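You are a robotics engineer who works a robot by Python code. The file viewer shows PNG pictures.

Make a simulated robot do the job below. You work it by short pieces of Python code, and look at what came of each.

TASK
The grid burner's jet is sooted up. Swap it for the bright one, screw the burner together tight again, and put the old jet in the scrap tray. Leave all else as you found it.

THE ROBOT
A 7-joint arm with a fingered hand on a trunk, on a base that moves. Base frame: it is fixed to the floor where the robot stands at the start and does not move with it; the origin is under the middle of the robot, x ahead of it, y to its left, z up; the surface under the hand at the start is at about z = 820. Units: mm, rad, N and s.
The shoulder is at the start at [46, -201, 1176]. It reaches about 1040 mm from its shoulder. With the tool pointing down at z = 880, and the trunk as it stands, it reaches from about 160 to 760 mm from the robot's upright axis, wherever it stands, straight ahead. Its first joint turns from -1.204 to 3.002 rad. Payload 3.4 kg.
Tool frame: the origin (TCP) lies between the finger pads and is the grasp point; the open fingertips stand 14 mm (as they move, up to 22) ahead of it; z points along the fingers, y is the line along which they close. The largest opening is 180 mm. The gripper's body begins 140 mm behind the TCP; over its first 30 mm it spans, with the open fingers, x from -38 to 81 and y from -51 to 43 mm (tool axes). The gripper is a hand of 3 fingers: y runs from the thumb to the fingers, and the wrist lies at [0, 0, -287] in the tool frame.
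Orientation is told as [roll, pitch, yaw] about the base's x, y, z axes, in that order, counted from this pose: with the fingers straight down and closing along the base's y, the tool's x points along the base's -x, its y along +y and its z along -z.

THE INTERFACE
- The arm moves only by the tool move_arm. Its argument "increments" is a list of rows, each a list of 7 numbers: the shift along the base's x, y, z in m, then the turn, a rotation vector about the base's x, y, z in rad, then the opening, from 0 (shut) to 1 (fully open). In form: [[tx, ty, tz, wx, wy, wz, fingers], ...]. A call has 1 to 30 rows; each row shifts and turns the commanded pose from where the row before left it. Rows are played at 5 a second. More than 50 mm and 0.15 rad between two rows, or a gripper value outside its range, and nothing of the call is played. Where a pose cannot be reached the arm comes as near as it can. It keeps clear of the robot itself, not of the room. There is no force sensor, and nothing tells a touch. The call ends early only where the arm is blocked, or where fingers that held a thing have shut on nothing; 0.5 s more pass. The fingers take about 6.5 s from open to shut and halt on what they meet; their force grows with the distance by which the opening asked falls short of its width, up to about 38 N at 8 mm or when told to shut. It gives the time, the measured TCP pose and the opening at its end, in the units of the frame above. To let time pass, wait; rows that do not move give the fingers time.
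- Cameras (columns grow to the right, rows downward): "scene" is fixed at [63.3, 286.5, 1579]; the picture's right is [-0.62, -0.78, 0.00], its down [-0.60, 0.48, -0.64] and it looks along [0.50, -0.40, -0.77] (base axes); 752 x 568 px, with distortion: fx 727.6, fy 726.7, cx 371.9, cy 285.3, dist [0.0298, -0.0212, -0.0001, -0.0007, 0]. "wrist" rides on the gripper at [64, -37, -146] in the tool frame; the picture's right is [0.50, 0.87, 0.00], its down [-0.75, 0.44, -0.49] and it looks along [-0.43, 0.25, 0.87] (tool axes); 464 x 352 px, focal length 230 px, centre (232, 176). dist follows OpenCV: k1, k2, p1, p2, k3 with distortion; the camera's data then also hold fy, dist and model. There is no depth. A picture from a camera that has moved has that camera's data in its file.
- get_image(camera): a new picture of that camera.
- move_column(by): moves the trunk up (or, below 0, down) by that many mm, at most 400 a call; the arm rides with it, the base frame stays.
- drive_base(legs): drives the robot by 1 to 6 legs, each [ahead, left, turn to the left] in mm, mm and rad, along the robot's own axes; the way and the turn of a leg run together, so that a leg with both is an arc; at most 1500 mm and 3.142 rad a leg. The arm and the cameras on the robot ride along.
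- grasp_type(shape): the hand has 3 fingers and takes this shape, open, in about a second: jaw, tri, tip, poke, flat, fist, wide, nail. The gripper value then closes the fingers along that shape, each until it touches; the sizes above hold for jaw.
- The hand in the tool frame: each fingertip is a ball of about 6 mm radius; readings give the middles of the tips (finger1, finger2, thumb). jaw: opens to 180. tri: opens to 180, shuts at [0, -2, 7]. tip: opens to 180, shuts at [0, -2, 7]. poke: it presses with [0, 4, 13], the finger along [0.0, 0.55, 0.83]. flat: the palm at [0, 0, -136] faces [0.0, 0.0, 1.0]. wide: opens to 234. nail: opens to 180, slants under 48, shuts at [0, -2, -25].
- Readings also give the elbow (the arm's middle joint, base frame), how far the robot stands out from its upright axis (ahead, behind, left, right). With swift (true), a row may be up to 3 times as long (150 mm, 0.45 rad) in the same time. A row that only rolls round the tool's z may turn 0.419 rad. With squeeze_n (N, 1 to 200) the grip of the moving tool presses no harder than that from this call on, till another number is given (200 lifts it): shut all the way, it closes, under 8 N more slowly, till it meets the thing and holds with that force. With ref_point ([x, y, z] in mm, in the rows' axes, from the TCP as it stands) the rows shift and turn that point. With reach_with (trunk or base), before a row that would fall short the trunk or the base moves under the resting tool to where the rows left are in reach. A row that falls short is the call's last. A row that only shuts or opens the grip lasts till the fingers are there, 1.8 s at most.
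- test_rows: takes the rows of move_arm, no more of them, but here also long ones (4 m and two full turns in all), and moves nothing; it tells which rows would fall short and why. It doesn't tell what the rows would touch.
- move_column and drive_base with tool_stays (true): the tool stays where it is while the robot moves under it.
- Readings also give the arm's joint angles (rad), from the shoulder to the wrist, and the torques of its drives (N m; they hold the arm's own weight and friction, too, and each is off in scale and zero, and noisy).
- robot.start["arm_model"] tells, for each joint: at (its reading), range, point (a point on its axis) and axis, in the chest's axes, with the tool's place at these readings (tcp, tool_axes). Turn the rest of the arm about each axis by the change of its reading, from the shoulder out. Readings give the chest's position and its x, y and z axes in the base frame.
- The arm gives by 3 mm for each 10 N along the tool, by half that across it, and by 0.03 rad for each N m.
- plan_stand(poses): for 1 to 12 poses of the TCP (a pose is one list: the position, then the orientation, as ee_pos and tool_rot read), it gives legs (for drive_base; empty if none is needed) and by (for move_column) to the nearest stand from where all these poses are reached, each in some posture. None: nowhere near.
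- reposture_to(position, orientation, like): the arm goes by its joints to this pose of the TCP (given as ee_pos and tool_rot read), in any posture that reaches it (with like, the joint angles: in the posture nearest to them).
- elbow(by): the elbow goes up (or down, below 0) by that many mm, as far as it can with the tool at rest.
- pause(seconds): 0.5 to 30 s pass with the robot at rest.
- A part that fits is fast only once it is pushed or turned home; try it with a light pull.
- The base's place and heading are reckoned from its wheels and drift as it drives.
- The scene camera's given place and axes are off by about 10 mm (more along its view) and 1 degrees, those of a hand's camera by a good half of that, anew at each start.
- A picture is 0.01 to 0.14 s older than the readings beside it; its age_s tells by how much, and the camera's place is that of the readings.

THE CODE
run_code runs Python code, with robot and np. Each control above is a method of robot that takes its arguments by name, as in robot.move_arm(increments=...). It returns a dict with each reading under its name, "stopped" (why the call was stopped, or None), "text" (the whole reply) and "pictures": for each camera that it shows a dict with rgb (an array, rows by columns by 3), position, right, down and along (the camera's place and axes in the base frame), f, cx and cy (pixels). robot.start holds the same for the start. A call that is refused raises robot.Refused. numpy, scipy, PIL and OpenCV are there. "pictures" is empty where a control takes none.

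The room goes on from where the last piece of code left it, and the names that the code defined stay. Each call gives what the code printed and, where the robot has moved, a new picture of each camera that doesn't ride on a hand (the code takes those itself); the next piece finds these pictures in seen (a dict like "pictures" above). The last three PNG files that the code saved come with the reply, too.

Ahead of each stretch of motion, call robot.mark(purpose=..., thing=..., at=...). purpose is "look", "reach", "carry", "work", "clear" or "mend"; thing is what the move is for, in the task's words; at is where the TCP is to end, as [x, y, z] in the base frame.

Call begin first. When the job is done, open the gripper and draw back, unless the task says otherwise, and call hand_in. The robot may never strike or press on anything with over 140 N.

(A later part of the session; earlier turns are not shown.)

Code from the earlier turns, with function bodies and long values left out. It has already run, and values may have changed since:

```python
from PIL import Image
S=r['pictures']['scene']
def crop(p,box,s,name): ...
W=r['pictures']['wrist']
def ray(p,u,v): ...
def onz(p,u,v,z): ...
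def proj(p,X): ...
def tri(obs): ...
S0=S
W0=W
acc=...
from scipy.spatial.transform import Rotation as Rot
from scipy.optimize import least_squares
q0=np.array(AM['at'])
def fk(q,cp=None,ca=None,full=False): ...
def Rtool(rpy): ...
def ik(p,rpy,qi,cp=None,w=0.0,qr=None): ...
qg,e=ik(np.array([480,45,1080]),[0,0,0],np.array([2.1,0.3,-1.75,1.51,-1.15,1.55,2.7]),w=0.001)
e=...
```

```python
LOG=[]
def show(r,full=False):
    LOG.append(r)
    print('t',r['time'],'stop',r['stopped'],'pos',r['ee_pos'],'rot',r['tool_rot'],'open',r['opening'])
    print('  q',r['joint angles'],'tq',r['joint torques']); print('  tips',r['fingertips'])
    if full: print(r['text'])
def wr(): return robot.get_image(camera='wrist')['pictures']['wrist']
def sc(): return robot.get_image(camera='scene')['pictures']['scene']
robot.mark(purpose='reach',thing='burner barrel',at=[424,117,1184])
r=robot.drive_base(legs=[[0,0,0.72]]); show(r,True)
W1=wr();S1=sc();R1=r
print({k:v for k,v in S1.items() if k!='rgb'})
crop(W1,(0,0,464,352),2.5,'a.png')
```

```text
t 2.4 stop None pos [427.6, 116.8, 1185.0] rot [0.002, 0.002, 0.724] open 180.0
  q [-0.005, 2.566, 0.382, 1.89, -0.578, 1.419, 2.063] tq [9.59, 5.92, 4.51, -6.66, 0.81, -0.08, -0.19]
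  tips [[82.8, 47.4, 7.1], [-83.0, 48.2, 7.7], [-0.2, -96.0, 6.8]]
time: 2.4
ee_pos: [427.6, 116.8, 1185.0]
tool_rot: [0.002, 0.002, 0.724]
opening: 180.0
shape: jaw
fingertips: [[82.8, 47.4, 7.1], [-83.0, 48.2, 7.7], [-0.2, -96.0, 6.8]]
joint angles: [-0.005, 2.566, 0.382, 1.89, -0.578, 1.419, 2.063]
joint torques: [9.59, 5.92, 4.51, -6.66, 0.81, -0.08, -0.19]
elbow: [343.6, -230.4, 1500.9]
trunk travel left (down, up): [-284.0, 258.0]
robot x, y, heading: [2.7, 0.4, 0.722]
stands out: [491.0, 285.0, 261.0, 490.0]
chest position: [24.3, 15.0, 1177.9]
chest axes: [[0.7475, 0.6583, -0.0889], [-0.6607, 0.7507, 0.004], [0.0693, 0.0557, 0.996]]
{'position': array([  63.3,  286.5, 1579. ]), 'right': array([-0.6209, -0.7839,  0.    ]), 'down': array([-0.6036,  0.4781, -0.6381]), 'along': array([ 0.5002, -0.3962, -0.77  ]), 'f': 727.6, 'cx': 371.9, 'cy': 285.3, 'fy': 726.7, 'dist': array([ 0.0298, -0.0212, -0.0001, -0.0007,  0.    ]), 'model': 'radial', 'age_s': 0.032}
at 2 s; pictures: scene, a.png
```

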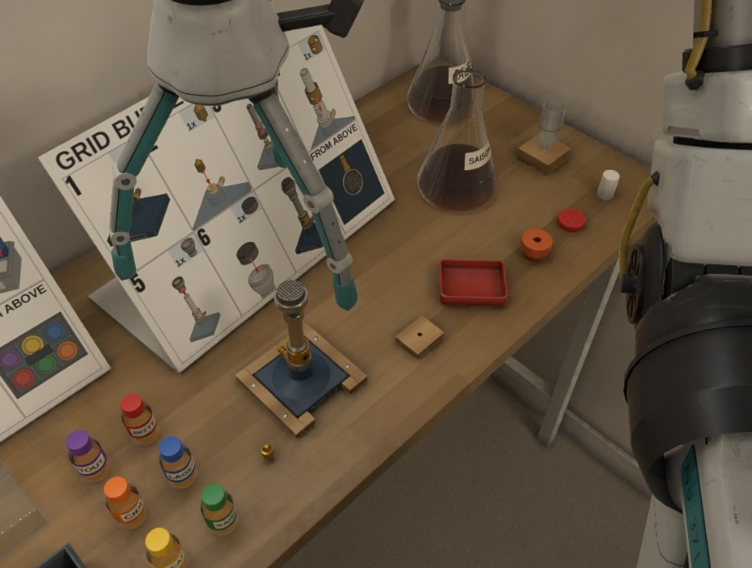

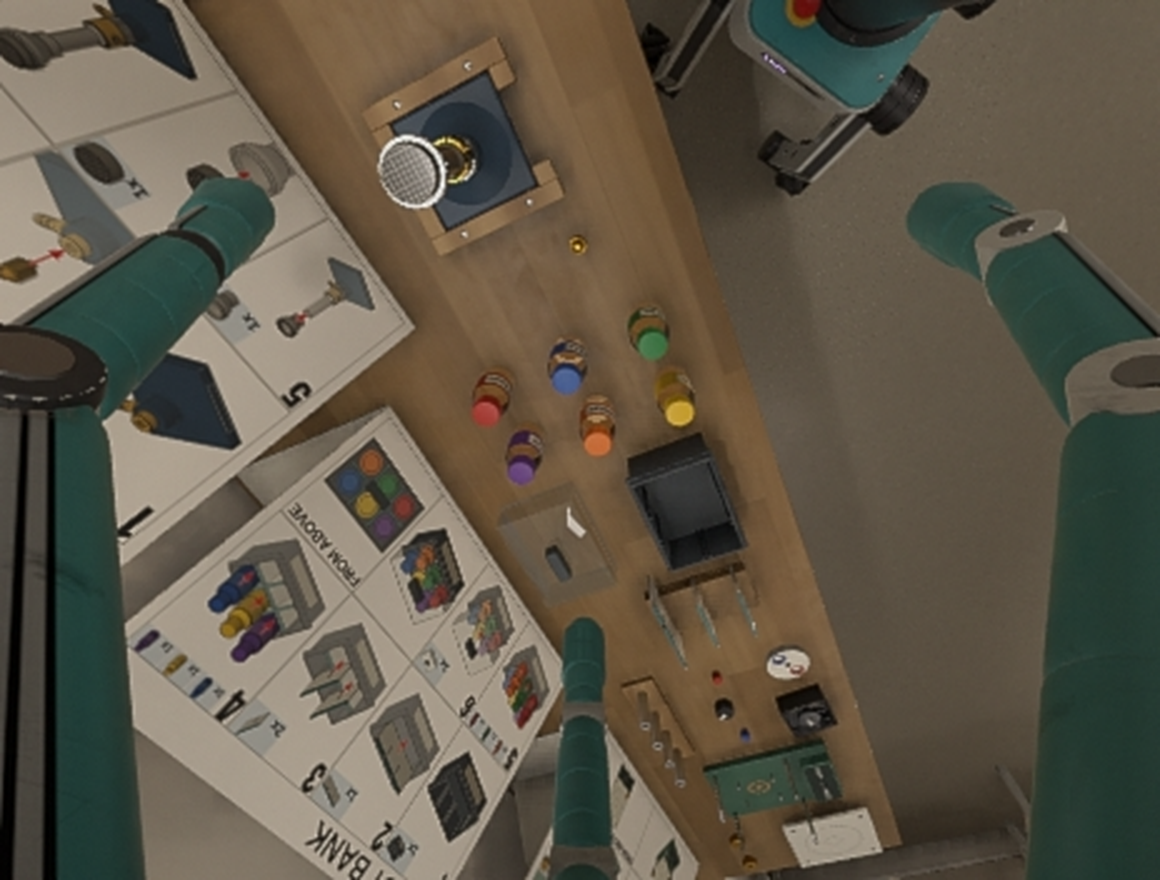

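```python
from PIL import ImageDraw
def avg(cam,n=6):
    ps=[robot.get_image(camera=cam)['pictures'][cam] for i in range(n)]
    p=dict(ps[-1]); p['rgb']=np.mean([x['rgb'].astype(float) for x in ps],0).round().astype(np.uint8); return p
def zoom(p,box,s,name,pts=(),step=10,gain=1.0):
    a=p['rgb'] if isinstance(p,dict) else p
    if gain!=1: a=(255*np.clip((a/255.)**(1/gain),0,1)).astype(np.uint8)
    box=[int(b) for b in box]
    im=Image.fromarray(a).crop(box); im=im.resize((int(im.width*s),int(im.height*s)),Image.BICUBIC)
    d=ImageDraw.Draw(im)
    for u in range(-(-box[0]//step)*step,box[2],step):
        x=(u-box[0]+.5)*s; d.line([x,0,x,8],fill='yellow'); d.text((x+2,8),str(u),fill='yellow')
    for v in range(-(-box[1]//step)*step,box[3],step):
        y=(v-box[1]+.5)*s; d.line([0,y,8,y],fill='yellow'); d.text((10,y-5),str(v),fill='yellow')
    for q in pts:
        x=(q[0]-box[0]+.5)*s;y=(q[1]-box[1]+.5)*s; d.ellipse([x-1,y-1,x+1,y+1],fill='cyan')
    if name: im.save(name)
    return im
W1=avg('wrist');S1=avg('scene');S0=dict(S0);S0['rgb']=acc
zoom(W1,(135,5,245,115),9,'a.png')
zoom(S1,(90,60,390,330),4,'b.png',step=20)
zoom(S0,(230,270,380,470),6,'c.png')
```

```text
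at 2 s; pictures: a.png, b.png, c.png
```

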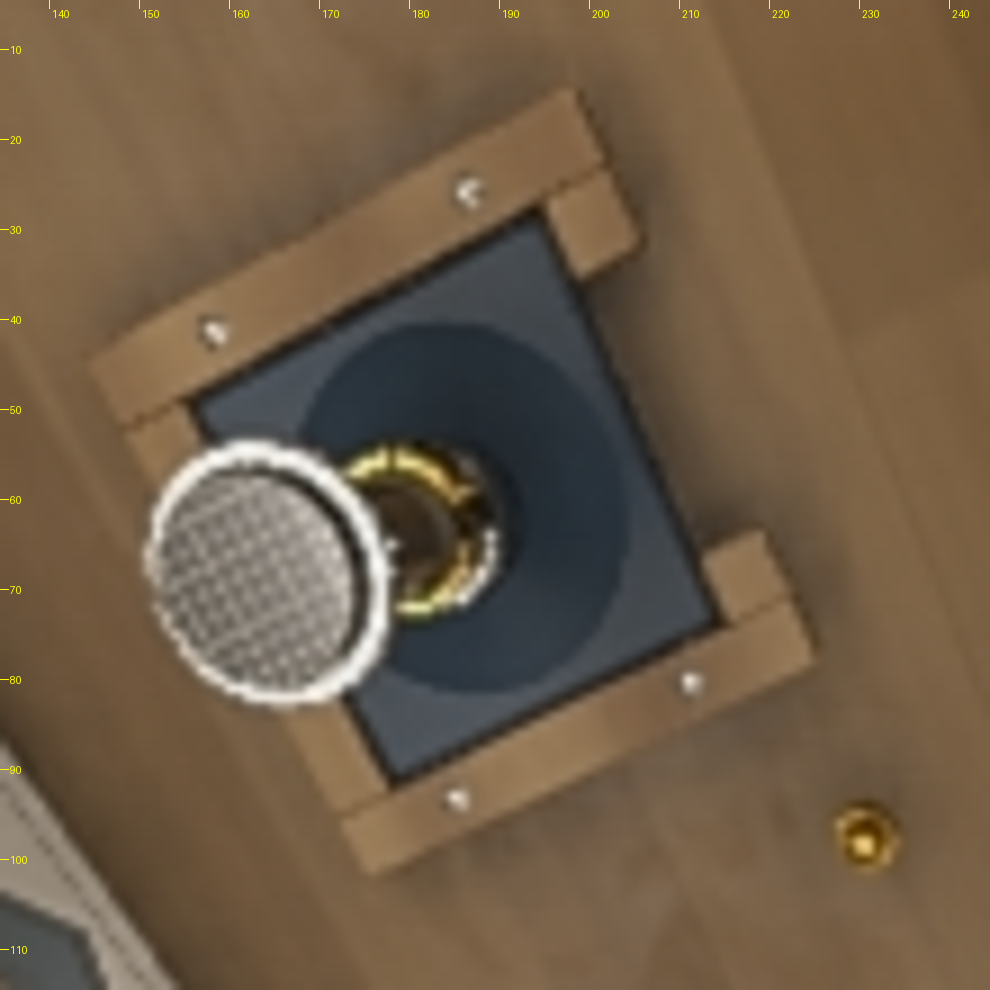

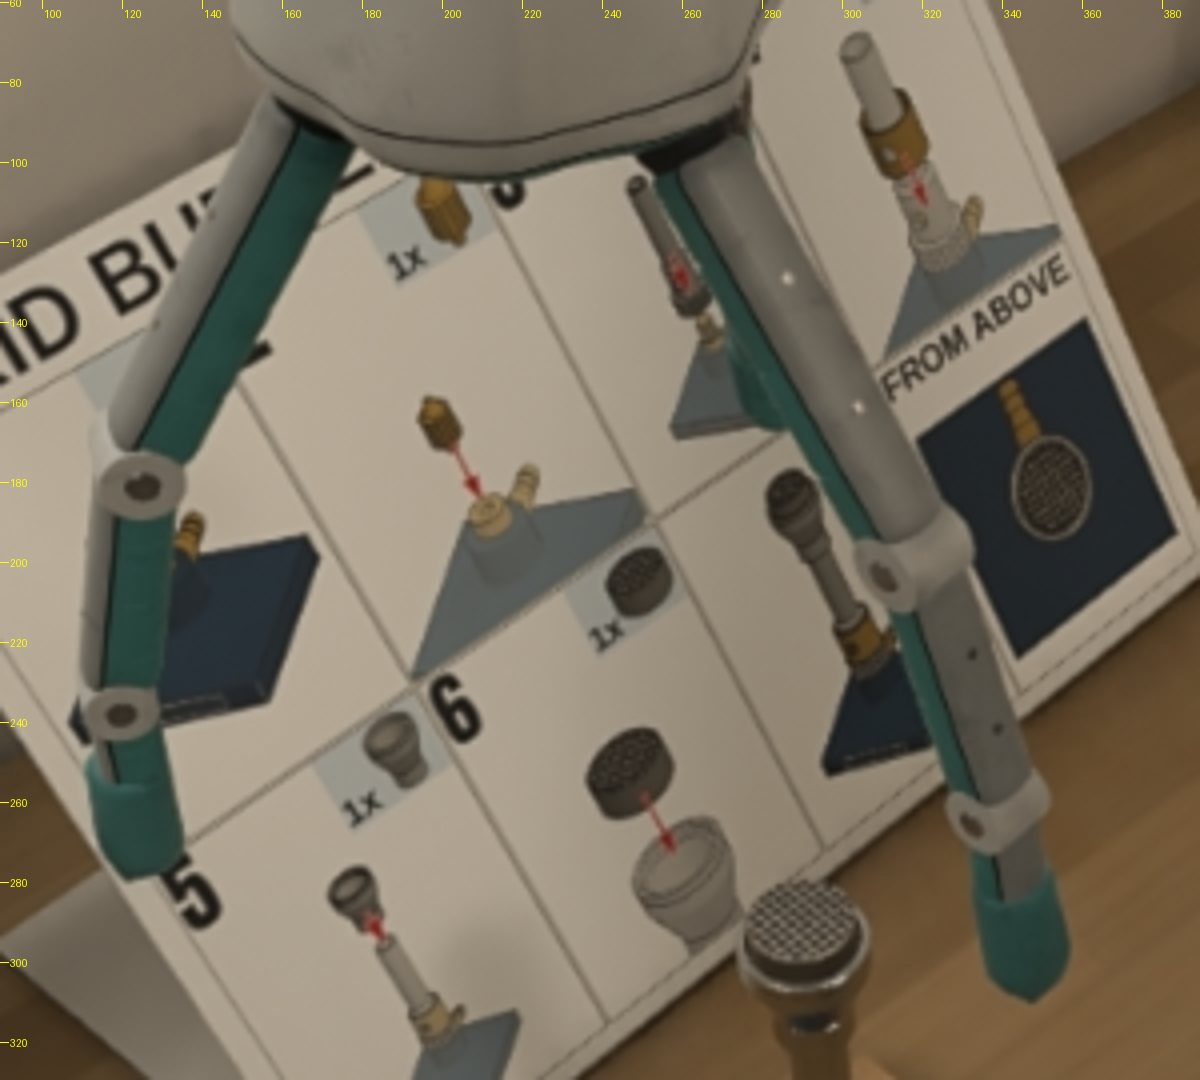

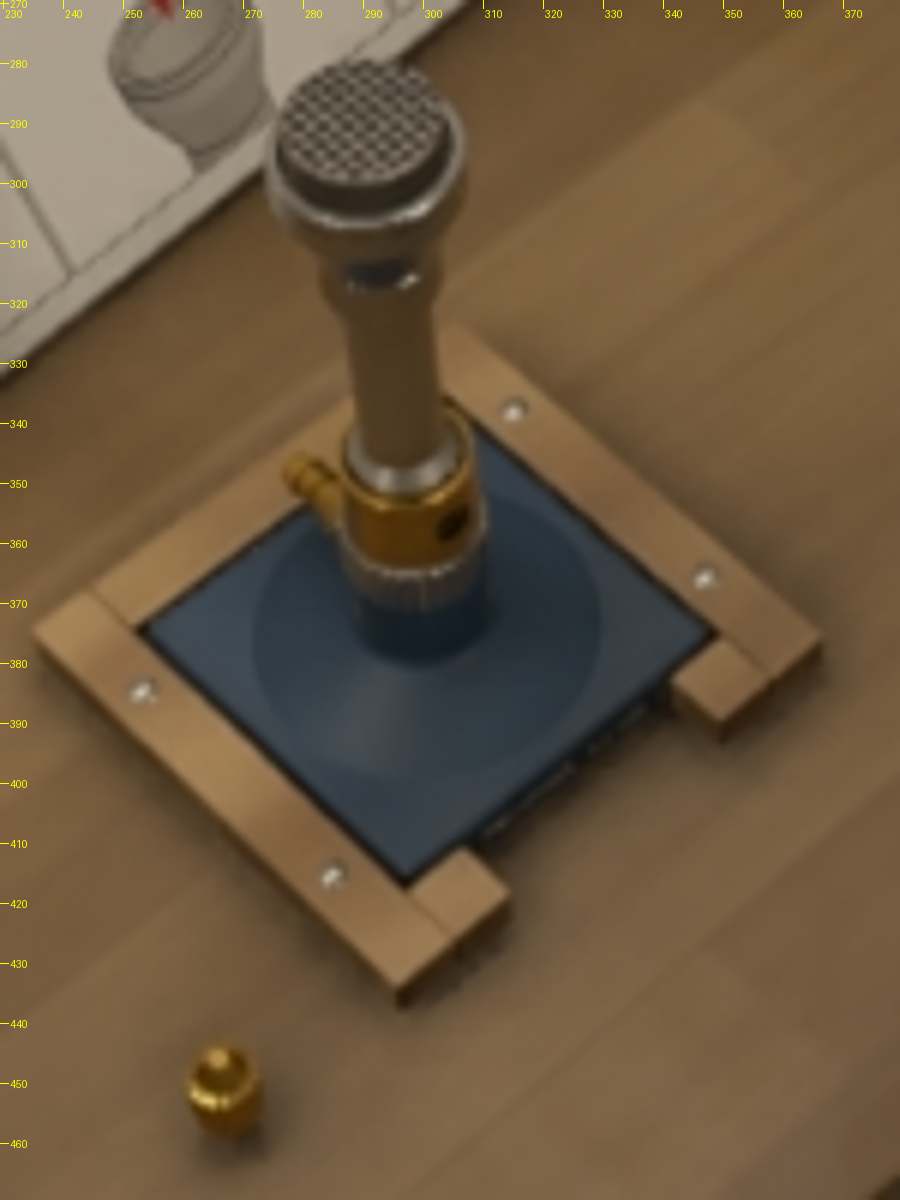

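```python
cur=r
def ease(n):
    s=np.linspace(0,1,n+1); s=0.5*s+0.5*(3*s*s-2*s**3); return np.diff(s)
def rows(dp,dyaw,op,n,op0=None,w=(0,0)):
    out=[];c=0
    for e in ease(n):
        c+=e
        o=op if op0 is None else op0+(op-op0)*c
        out.append([*(np.array(dp,float)*e/1000),w[0]*e,w[1]*e,dyaw*e,float(np.clip(o/180,0,1))])
    return [[float(x) for x in r_] for r_ in out]
def mv(rw,**k):
    global cur
    cur=robot.move_arm(increments=rw,**k); show(cur); return cur
def goto(P,yaw,op,n,op0=None,**k):
    return mv(rows(np.array(P)-cur['ee_pos'],yaw-cur['tool_rot'][2],op,n,op0),**k)
robot.mark(purpose='reach',thing='burner barrel',at=[496,53,1035])
goto([496,53,1035],0.0,70,16)
W2=avg('wrist');S2=avg('scene');R2=cur
zoom(W2,(0,0,464,352),2.5,'a.png',step=20)
```

```text
t 6.7 stop None pos [494.2, 53.3, 1036.3] rot [0.003, 0.0, -0.001] open 69.4
  q [-0.101, 2.309, 0.194, 2.053, -0.929, 1.216, 2.805] tq [11.02, 10.83, 6.23, -4.17, 0.83, -0.05, -0.14]
  tips [[35.9, 19.8, 6.8], [-36.3, 20.6, 7.1], [0.0, -41.6, 7.1]]
at 7 s; pictures: scene, a.png
```

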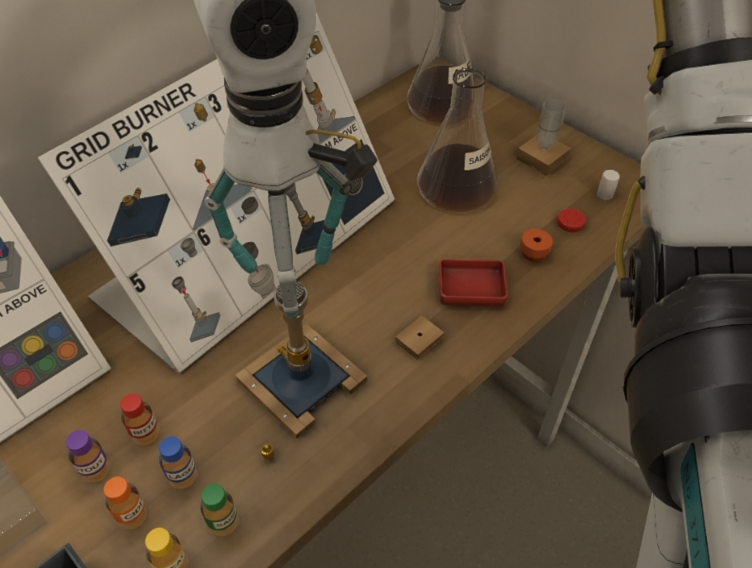

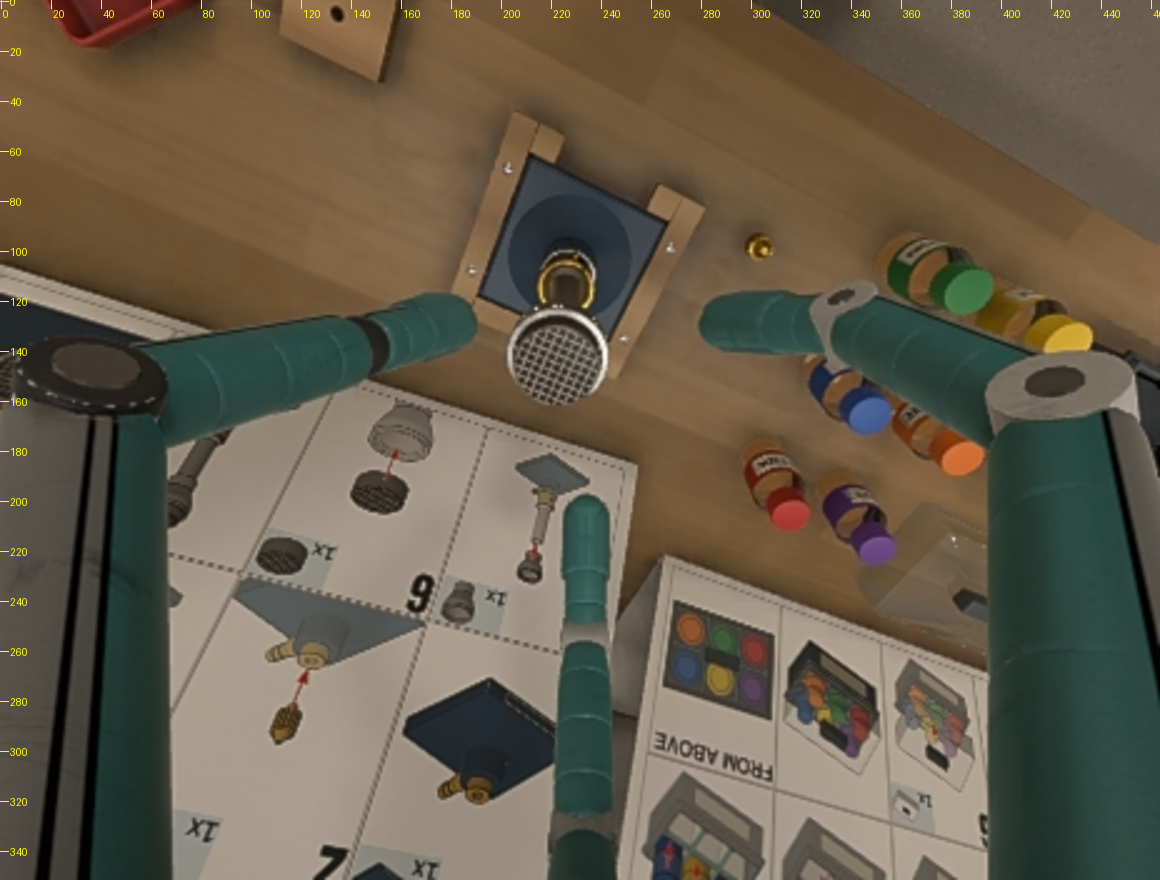

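```python
zoom(W2,(170,35,320,170),7,'a.png')
zoom(W0,(240,110,420,250),6,'b.png')
zoom(S2,(200,160,360,330),6,'c.png',pts=[proj(S2,np.array(R2['ee_pos'])+Rtool(R2['tool_rot'])@np.array(t)) for t in R2['fingertips']])
print([proj(W2,np.array(R2['ee_pos'])+Rtool(R2['tool_rot'])@np.array(t)) for t in R2['fingertips']])
```

```text
[array([282.53762156, 133.99400786]), array([230.8396978 , 207.83155726]), array([178.34665135, 134.40766808])]
at 7 s; pictures: a.png, b.png, c.png
```

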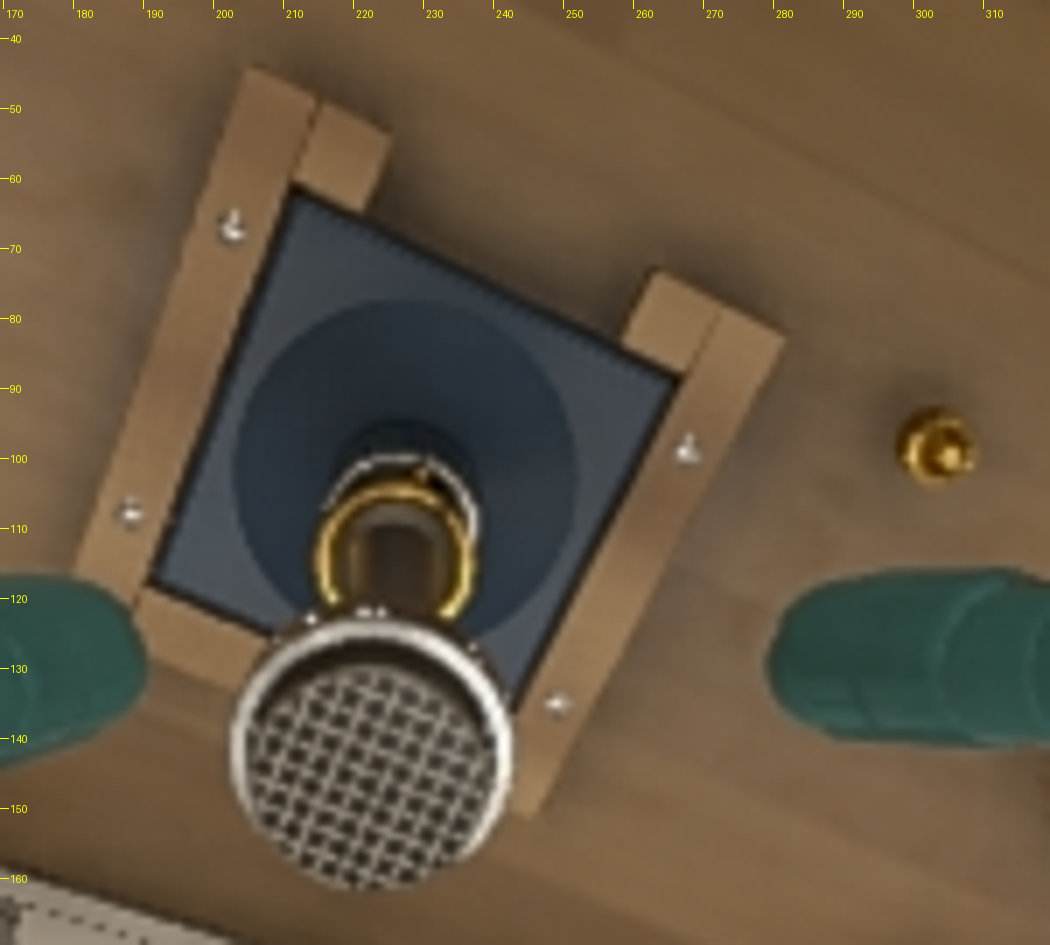

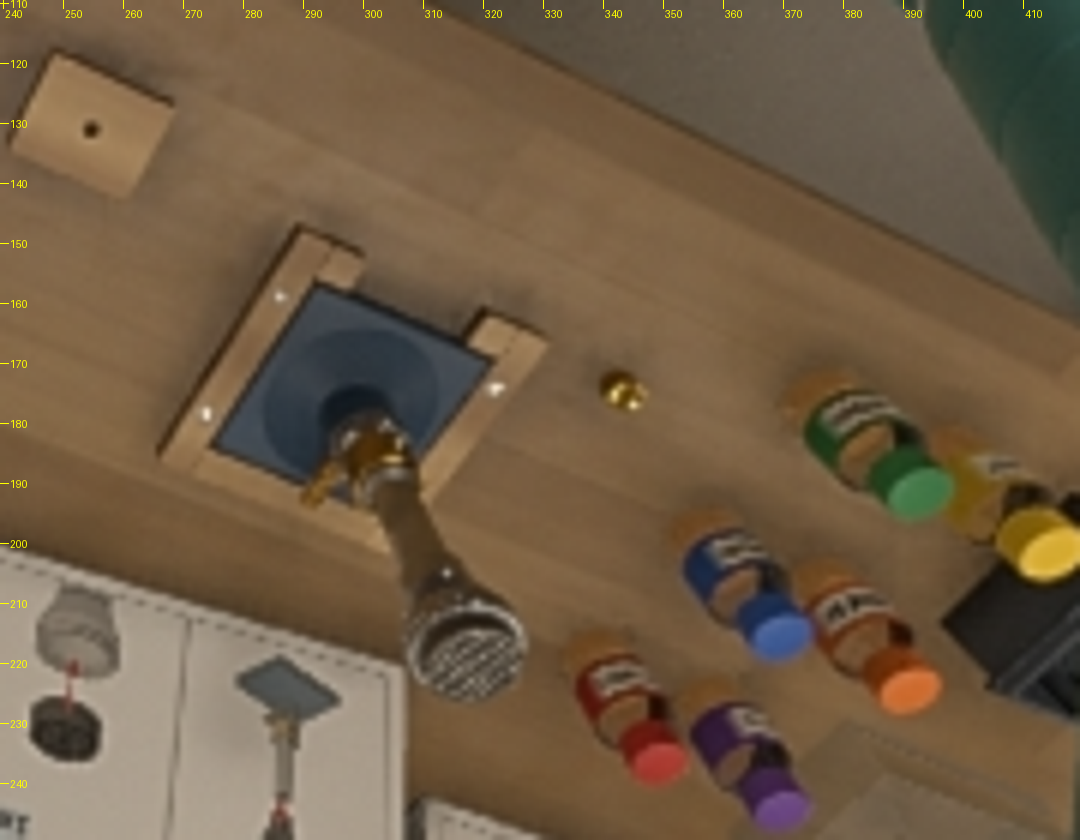

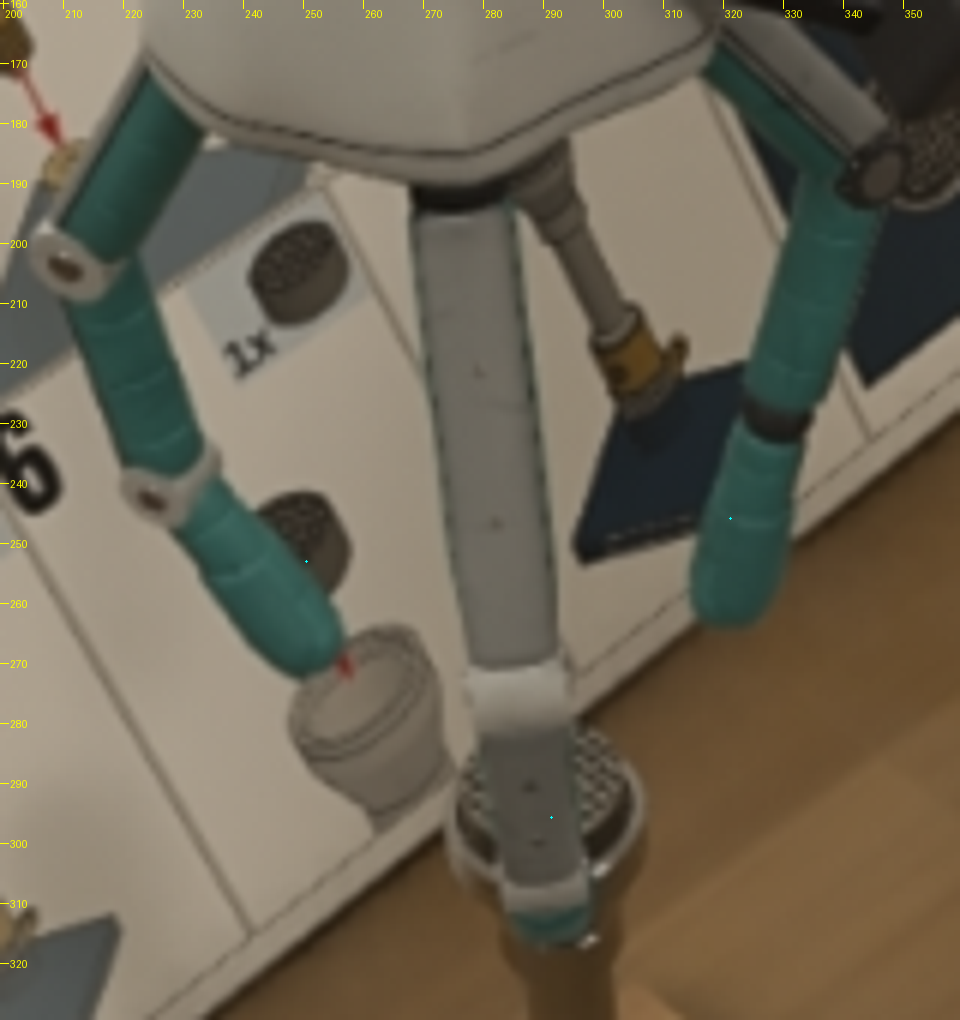

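```python
views={'S':(S0,None),'W0':(W0,robot.start),'W1':(W1,R1),'W2':(W2,R2)}
OBS={'S':dict(s1=(315,338.2),s2=(346.8,365.8),s3=(284.8,415.5),s4=(253.2,384.8),jet=(265.8,445.8),grid=(289.8,290),A=(296,434.2),B=(366.5,375.3),C=(234.8,374.5),hole=(419.3,333.8),cg=(215,495),cb=(171,446),cr=(132,403),cp=(78,440),co=(117,488),cy=(159,541),cBL=(179,372),cBR=(395,201)),
'W1':dict(s1=(158.3,41.3),s2=(186.6,25.7),s3=(211.3,80.3),s4=(185.3,93.2),jet=(230.5,98.4),grid=(162.7,69.2),A=(225.4,77.5),B=(198.2,14.1),C=(175.8,102.1),cg=(260.7,137.9),cb=(225.9,151.5),cr=(193.9,164.7),cp=(207.9,188.7),co=(238.7,176.7),cy=(271.5,164.3),cBL=(165.3,130)),
'W2':dict(s1=(188.2,107.6),s2=(202.6,66.9),s3=(267.6,98.8),s4=(249.1,135.1),jet=(304.9,99.8),grid=(222.1,145.6),A=(281.8,82.8),B=(205.1,43.6),hole=(134.3,5.1),cg=(386.7,115.9),cb=(346.7,165.1),cr=(315.5,205.5),cp=(350.3,219.1),co=(384.3,182.3),cBL=(254.7,185.3)),
'W0':dict(s1=(274,178.3),s2=(286.3,158.8),s3=(322.2,174.2),grid=(317.5,220),hole=(254.7,131),A=(331,166.3),B=(289.7,147.3),cg=(392.8,191.5),cb=(369.5,215.7),cr=(349,236.2),cp=(369.3,244.2),co=(391,224.5),cy=(414.3,201.7),cBL=(307,220.5),cBR=(158.5,176.5))}
def tipw(r,i): return np.array(r['ee_pos'])+Rtool(r['tool_rot'])@np.array(r['fingertips'][i])
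KN=[('W2',tipw(R2,0),(287.5,130),1.2),('W2',tipw(R2,1),(234,204.5),1.2),('W2',tipw(R2,2),(182,128.5),1.2),
    ('S',tipw(R2,1),(250.5,266),2),('S',tipw(R2,2),(321,258),2),('S',tipw(R1,1),(123.5,270),2.5),('S',tipw(R1,0),(346,299),2.5)]
def corr(p,e):
    M=np.array([p['right'],p['down'],p['along']]).T
    q=dict(p);q['position']=np.array(p['position'])+M@e[:3]
    M2=M@Rot.from_rotvec(e[3:6]).as_matrix();q['right'],q['down'],q['along']=M2.T
    return q
def planar(p,e):
    Rz=Rot.from_euler('z',e[2]).as_matrix();q=dict(p)
    q['position']=Rz@p['position']+[e[0],e[1],0]
    for k in('right','down','along'):q[k]=Rz@p[k]
    return q
def bundle(verbose=True):
    global EW,ES,LM,EV
    names=sorted({n for o in OBS.values() for n in o if sum(n in oo for oo in OBS.values())>1})
    X0=[tri([(views[v][0],*OBS[v][n]) for v in OBS if n in OBS[v]])[0] for n in names]
    wv=[v for v in views if v!='S']
    def cams(x):
        c={'S':corr(S0,x[6:12])}
        for i,v in enumerate(wv):
            c[v]=corr(views[v][0],x[:6]+x[15+6*i:21+6*i])
        c['W0']=planar(c['W0'],x[12:15]);return c
    o=15+6*len(wv)
    def f(x,dbg=False):
        c=cams(x);X=dict(zip(names,x[o:].reshape(-1,3)));res=[]
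        for v in OBS:
            for n,uv in OBS[v].items():
                if n not in X: continue
                d=proj(c[v],X[n])-uv;res+=list(d/(0.9 if n[0]=='c' else 0.4))
                if dbg and np.abs(d).max()>0.9:print(v,n,d.round(1))
        for v,P,uv,s in KN:
            d=proj(c[v],P)-uv;res+=list(d/s)
            if dbg:print('kn',v,d.round(1))
        zs=[X[k][2] for k in('s1','s2','s3','s4')];res+=list((zs-np.mean(zs))/0.2)
        zs=[X[k][2] for k in('cg','cb','cr','cp','co','cy')];res+=list((zs-np.mean(zs))/0.5)
        pri=[4]*3+[.008]*3+[10]*3+[.015]*3+[3,3,.01]+([.5]*3+[.0015]*3)*len(wv)
        return np.r_[res,x[:o]/pri]
    x0=np.r_[np.zeros(o),np.ravel(X0)]
    s=least_squares(f,x0,x_scale='jac',loss='soft_l1');x=s.x
    cov=np.linalg.inv(s.jac.T@s.jac);sd=np.sqrt(np.diag(cov))
    EW,ES=x[:6],x[6:12];LM=dict(zip(names,x[o:].reshape(-1,3)));EV=cams(x)
    if verbose:
        f(x,True);print('cost',s.cost,'EW',EW.round(4),'ES',ES.round(4),'drift',x[12:15].round(4))
        for i,n in enumerate(names):print(n,LM[n].round(1),sd[o+3*i:o+3*i+3].round(1))
bundle()
print('jig centre',np.mean([LM[k] for k in('s1','s2','s3','s4')],0))
```

```text
W0 cBR [ 0.2 -2.2]
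kn W2 [ 0.2 -0.1]
kn W2 [-0.4  0.4]
kn W2 [-0.2  0.5]
kn S [-0.4 -0.3]
kn S [-1.3  0.6]
kn S [3.9 1.6]
kn S [-1.1  0.4]
cost 15.59114809400953 EW [-1.7567e+00  2.8773e+00  2.5205e+00  1.3000e-03 -5.8000e-03 -1.4100e-02] ES [-6.38400e+00  1.19190e+00 -1.12691e+01  1.80000e-02  1.14000e-02
  2.20000e-03] drift [ 1.5391e+00 -3.3420e-01 -7.0000e-04]
A [439.   97.3 833.5] [1.2 1.1 2.9]
B [451.3 -17.  833.5] [1.1 0.9 3. ]
C [552.4 109.3 835.8] [1.9 1.2 3.5]
cBL [602.5 159.3 829.5] [2.6 1.7 3.9]
cBR [ 676.9 -252.3  827.7] [4.6 3.4 6.5]
cb [478.6 223.5 895.5] [1.7 1.7 2.5]
cg [403.3 216.3 895.6] [1.5 1.7 2.5]
co [471.  288.3 895.6] [2.  2.1 2.6]
cp [545.8 295.8 895.6] [2.3 2.2 2.6]
cr [552.3 231.2 895.5] [2.1 1.8 2.6]
cy [396.4 281.1 895.5] [1.9 2.1 2.6]
grid [503.7  46.2 994.9] [0.9 0.6 1.8]
hole [ 458.6 -109.6  834.8] [1.3 1.2 3. ]
jet [440.8 135.6 847.7] [1.3 1.2 2.8]
s1 [537.1  -1.  833.7] [1.4 1.  2.8]
s2 [477.6  -7.1 833.7] [1.2 0.9 2.8]
s3 [467.2  93.2 833.7] [1.2 1.1 2.8]
s4 [527.   99.3 833.7] [1.5 1.1 2.8]
jig centre [502.23964049  46.09929028 833.66745816]
at 7 s; pictures: none, as the robot has not moved
```

```python
def cs(p): return corr(p,ES)
def cw(p): return corr(p,EW)
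def ring(p,c,z,r,n=36): return [proj(p,[c[0]+r*np.cos(a),c[1]+r*np.sin(a),z]) for a in np.linspace(0,2*np.pi,n,endpoint=False)]
AXc=np.array([503.0,46.2]);Sc=cs(S0)
prof=[(994.7,15.3),(987,18),(950,11.2),(890,12.8),(868,14),(858,14),(838,13.5),(920,8.5)]
zoom(S0,(260,272,335,392),9,'a.png',pts=sum([ring(Sc,AXc,z,r_) for z,r_ in prof],[]),gain=1.4)
Wc=EV['W0']
zoom(W0,(280,165,340,235),14,'b.png',pts=sum([ring(Wc,AXc,z,r_) for z,r_ in prof],[]),gain=1.4)
J=LM['jet']
zoom(S0,(250,435,285,470),24,'c.png',pts=sum([ring(Sc,J,z,r_) for z,r_ in [(847.7,2),(841,7.5),(829,7.5),(823,3)]],[]),gain=1.5)
```

```text
at 7 s; pictures: a.png, b.png, c.png
```

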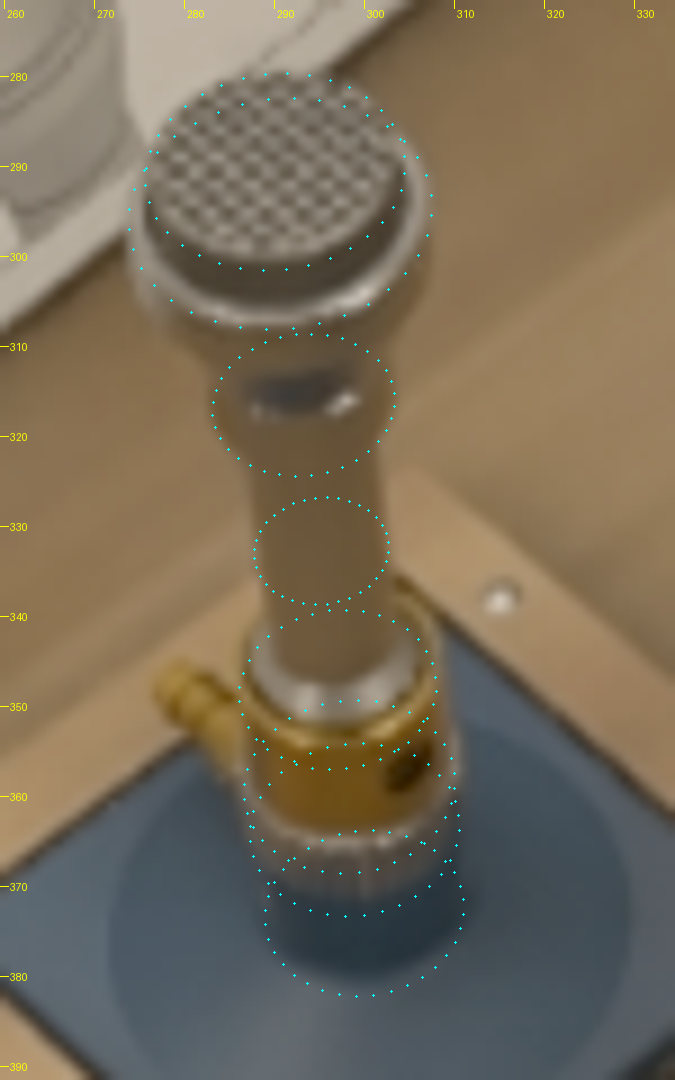

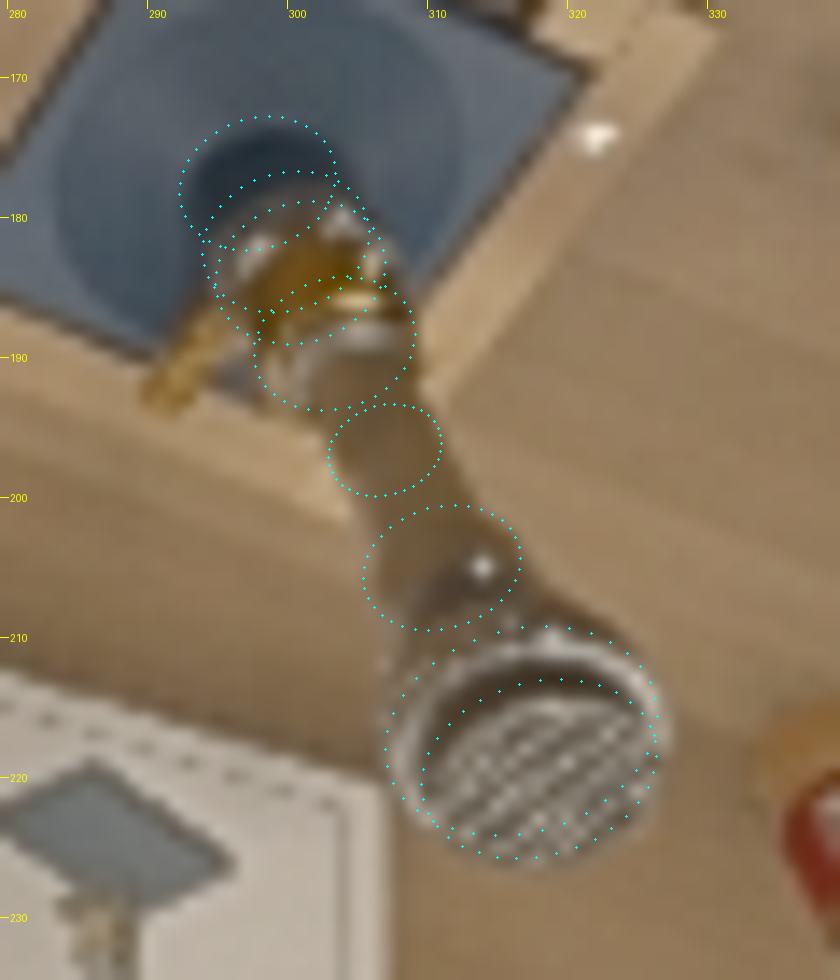

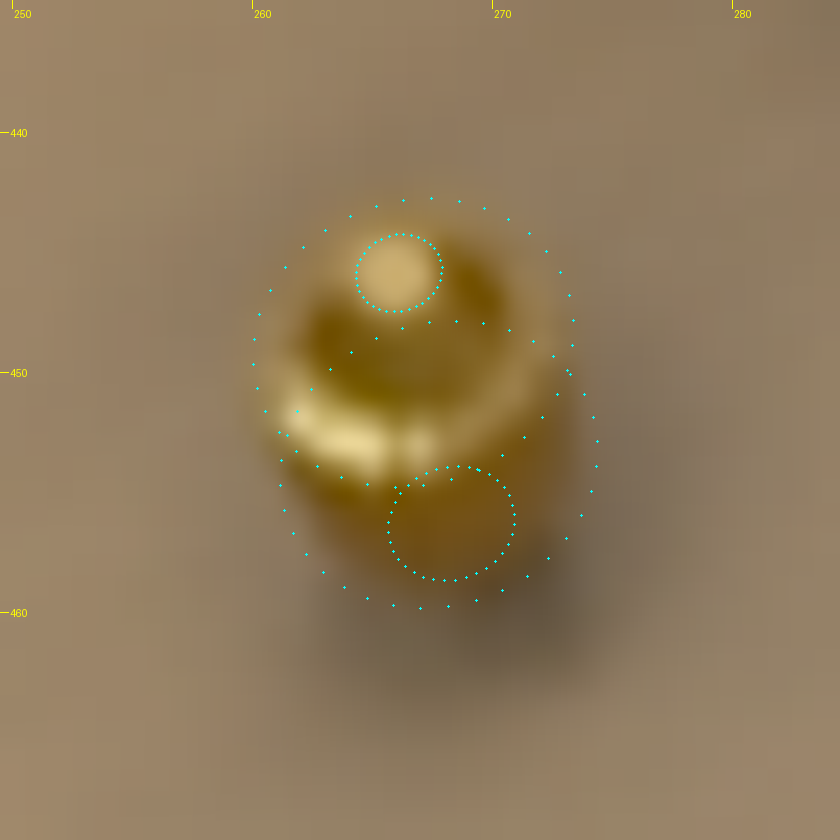

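```python
robot.mark(purpose='reach',thing='burner barrel',at=[503.2,46.2,929])
d=np.array([503.2,46.2,929])-cur['ee_pos']
rw=[]
lat=np.r_[ease(4),np.zeros(8)]; ez=ease(12); ops=[68,66,62,58,55,52,50,46,42,37,32,28]
for i in range(12): rw.append([d[0]*lat[i]/1000,d[1]*lat[i]/1000,d[2]*ez[i]/1000,-0.002*lat[i],0,0,ops[i]/180])
mv([[float(x) for x in q] for q in rw])
W3=avg('wrist');S3=avg('scene');R3=cur
zoom(W3,(112,40,352,280),4,'a.png',step=20,pts=ring(cw(W3),AXc,922,8.5)+ring(cw(W3),AXc,987,18)+[proj(cw(W3),tipw(cur,i)) for i in range(3)])
zoom(S3,(220,240,380,420),5,'b.png')
```

```text
t 9.7 stop None pos [503.6, 45.8, 928.1] rot [0.001, 0.002, -0.001] open 28.6
  q [-0.291, 2.283, 0.124, 2.101, -1.1, 0.99, 2.869] tq [12.6, 9.93, 5.98, -2.61, 0.68, -0.06, -0.2]
  tips [[18.4, 11.2, 8.0], [-17.7, 11.1, 7.7], [0.0, -19.7, 7.9]]
at 10 s; pictures: scene, a.png, b.png
```

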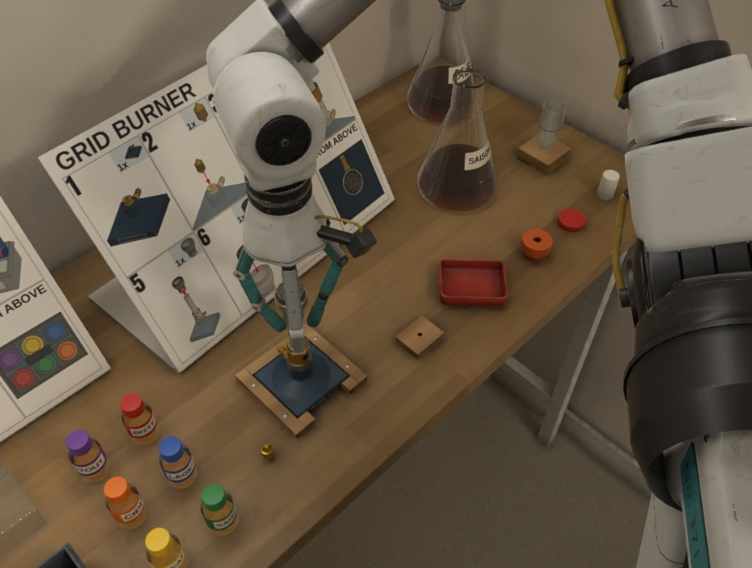

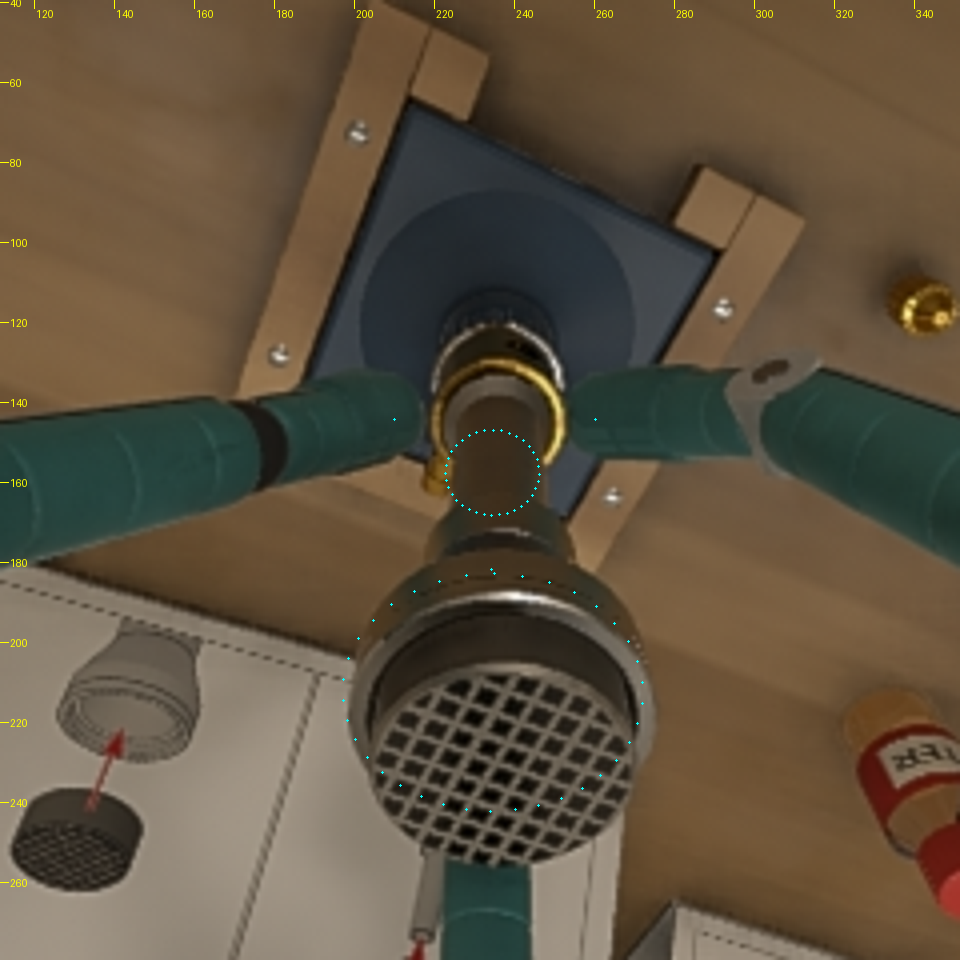

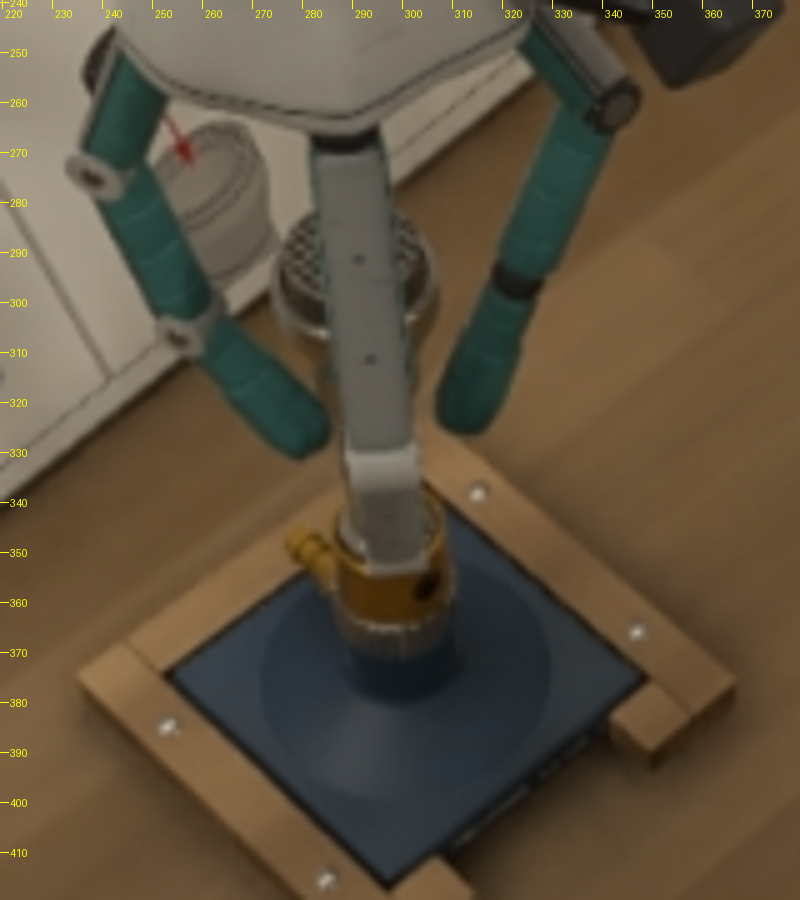

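```python
views['W3']=(W3,R3);OBS['W3']=dict(s1=(181.3,128.3),s2=(200.8,72.5),s3=(292.3,117),s4=(264.8,163.8),A=(313,94.8),jet=(346,119.5))
KN+= [('S',tipw(R3,1),(279,325),1.5),('S',tipw(R3,2),(312.5,320.5),1.5)]
bundle()
print('jig centre',np.mean([LM[k] for k in('s1','s2','s3','s4')],0))
mv([[0,0.0006,0,0,0,0,0.0],[0,0,0,0,0,0,0.0],[0,0,0,0,0,0,0.0],[0,0,0,0,0,0,0.0]])
W4=avg('wrist');R4=cur
zoom(W4,(112,40,352,280),4,'a.png',step=20,pts=[proj(cw(W4),tipw(cur,i)) for i in range(3)])
```

```text
W0 cBR [ 0.3 -2.2]
kn W2 [ 0.3 -0.2]
kn W2 [-0.7  0.8]
kn W2 [-0.9  0.3]
kn S [-0.1 -0.9]
kn S [-0.8 -0. ]
kn S [3.3 1.1]
kn S [-0.7  0.2]
kn S [-0.2  1.8]
kn S [-2.8  2.7]
cost 21.32019844531767 EW [-2.2539e+00  2.4417e+00  3.9981e+00  9.0000e-04 -3.8000e-03 -1.4800e-02] ES [-5.8859e+00  7.7840e-01 -8.5660e+00  1.6900e-02  9.9000e-03  1.7000e-03] drift [ 1.9474e+00  3.8040e-01 -6.0000e-04]
A [439.1  97.9 833.9] [1.  0.9 2.2]
B [451.5 -16.1 833.5] [1.  0.9 2.5]
C [552.  109.9 836. ] [1.7 1.  3.1]
cBL [601.9 159.8 829.8] [2.3 1.5 3.4]
cBR [ 676.9 -250.5  827.1] [4.2 3.2 6.1]
cb [478.3 223.6 895.8] [1.6 1.3 2.2]
cg [403.3 216.3 895.8] [1.5 1.5 2.2]
co [470.7 288.2 895.8] [1.9 1.7 2.2]
cp [545.2 295.7 895.8] [2.2 1.7 2.2]
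cr [551.8 231.3 895.7] [1.9 1.5 2.2]
cy [396.4 280.9 895.7] [1.9 1.7 2.2]
grid [503.7  46.7 994.4] [0.8 0.6 1.6]
hole [ 459.  -108.4  834.5] [1.2 1.1 2.5]
jet [440.9 136.  847.8] [1.1 1.  2.1]
s1 [ 5.369e+02 -1.000e-01  8.340e+02] [1.1 0.8 2.2]
s2 [477.6  -6.4 834. ] [0.9 0.8 2.2]
s3 [467.1  93.9 834.1] [1.  0.9 2.2]
s4 [526.5 100.1 834.1] [1.2 0.9 2.2]
jig centre [502.03302931  46.87607687 834.04361047]
t 12.4 stop stopped in row 4: the held thing left the tool; the commanded pose is now the measured one pos [503.2, 45.3, 929.1] rot [0.005, 0.002, -0.001] open 0.1
  q [-0.29, 2.283, 0.126, 2.101, -1.098, 0.99, 2.869] tq [12.33, 10.36, 6.18, -2.59, 0.82, -0.31, -0.24]
  tips [[-24.7, -25.5, -12.3], [45.9, -10.4, -18.8], [0.3, 29.9, -9.2]]
at 13 s; pictures: scene, a.png
```

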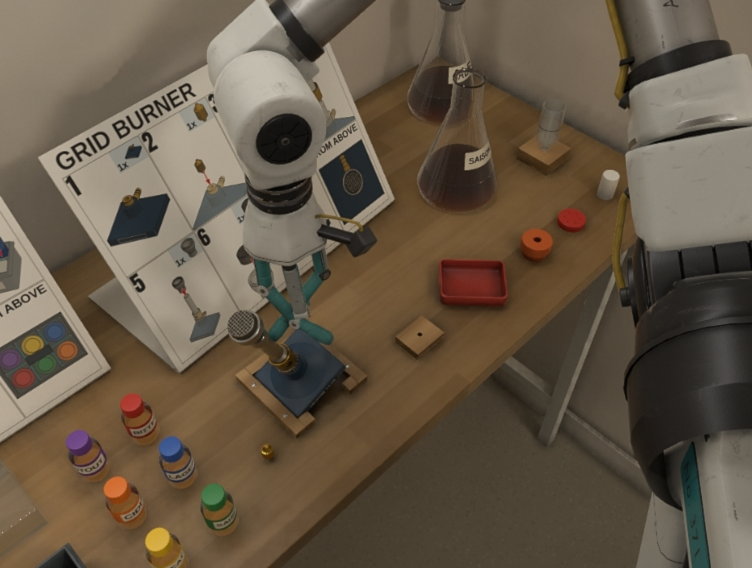

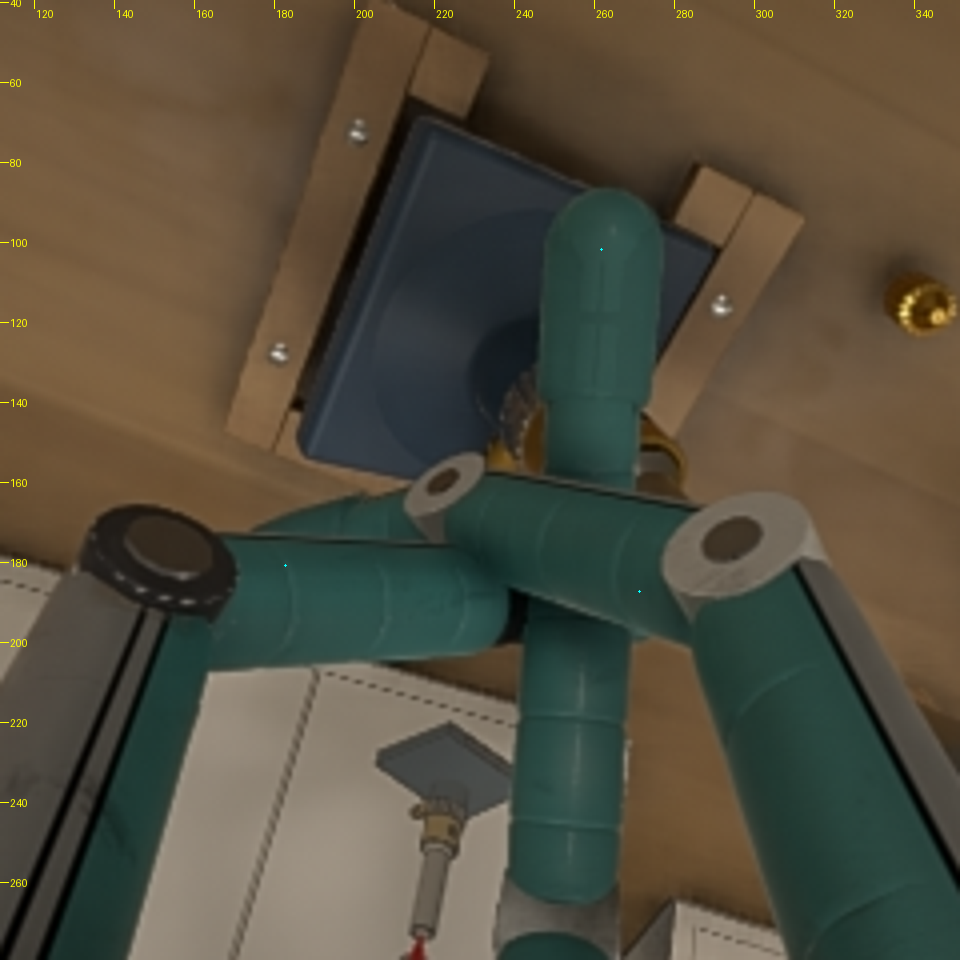

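```python
S4=avg('scene')
zoom(S4,(210,240,380,440),5,'a.png',pts=[proj(cs(S4),tipw(cur,i)) for i in range(3)],gain=1.3)
r=robot.get_image(camera='scene');print(r['text'])
for z in (980,990,1000,1010): print(z,onz(cs(S4),243,324,z))
```

```text
taken
980 [506.39410473 105.34461709 980.        ]
990 [499.05325572 108.47692003 990.        ]
1000 [ 491.71240671  111.60922297 1000.        ]
1010 [ 484.3715577   114.74152591 1010.        ]
at 15 s; pictures: a.png
```

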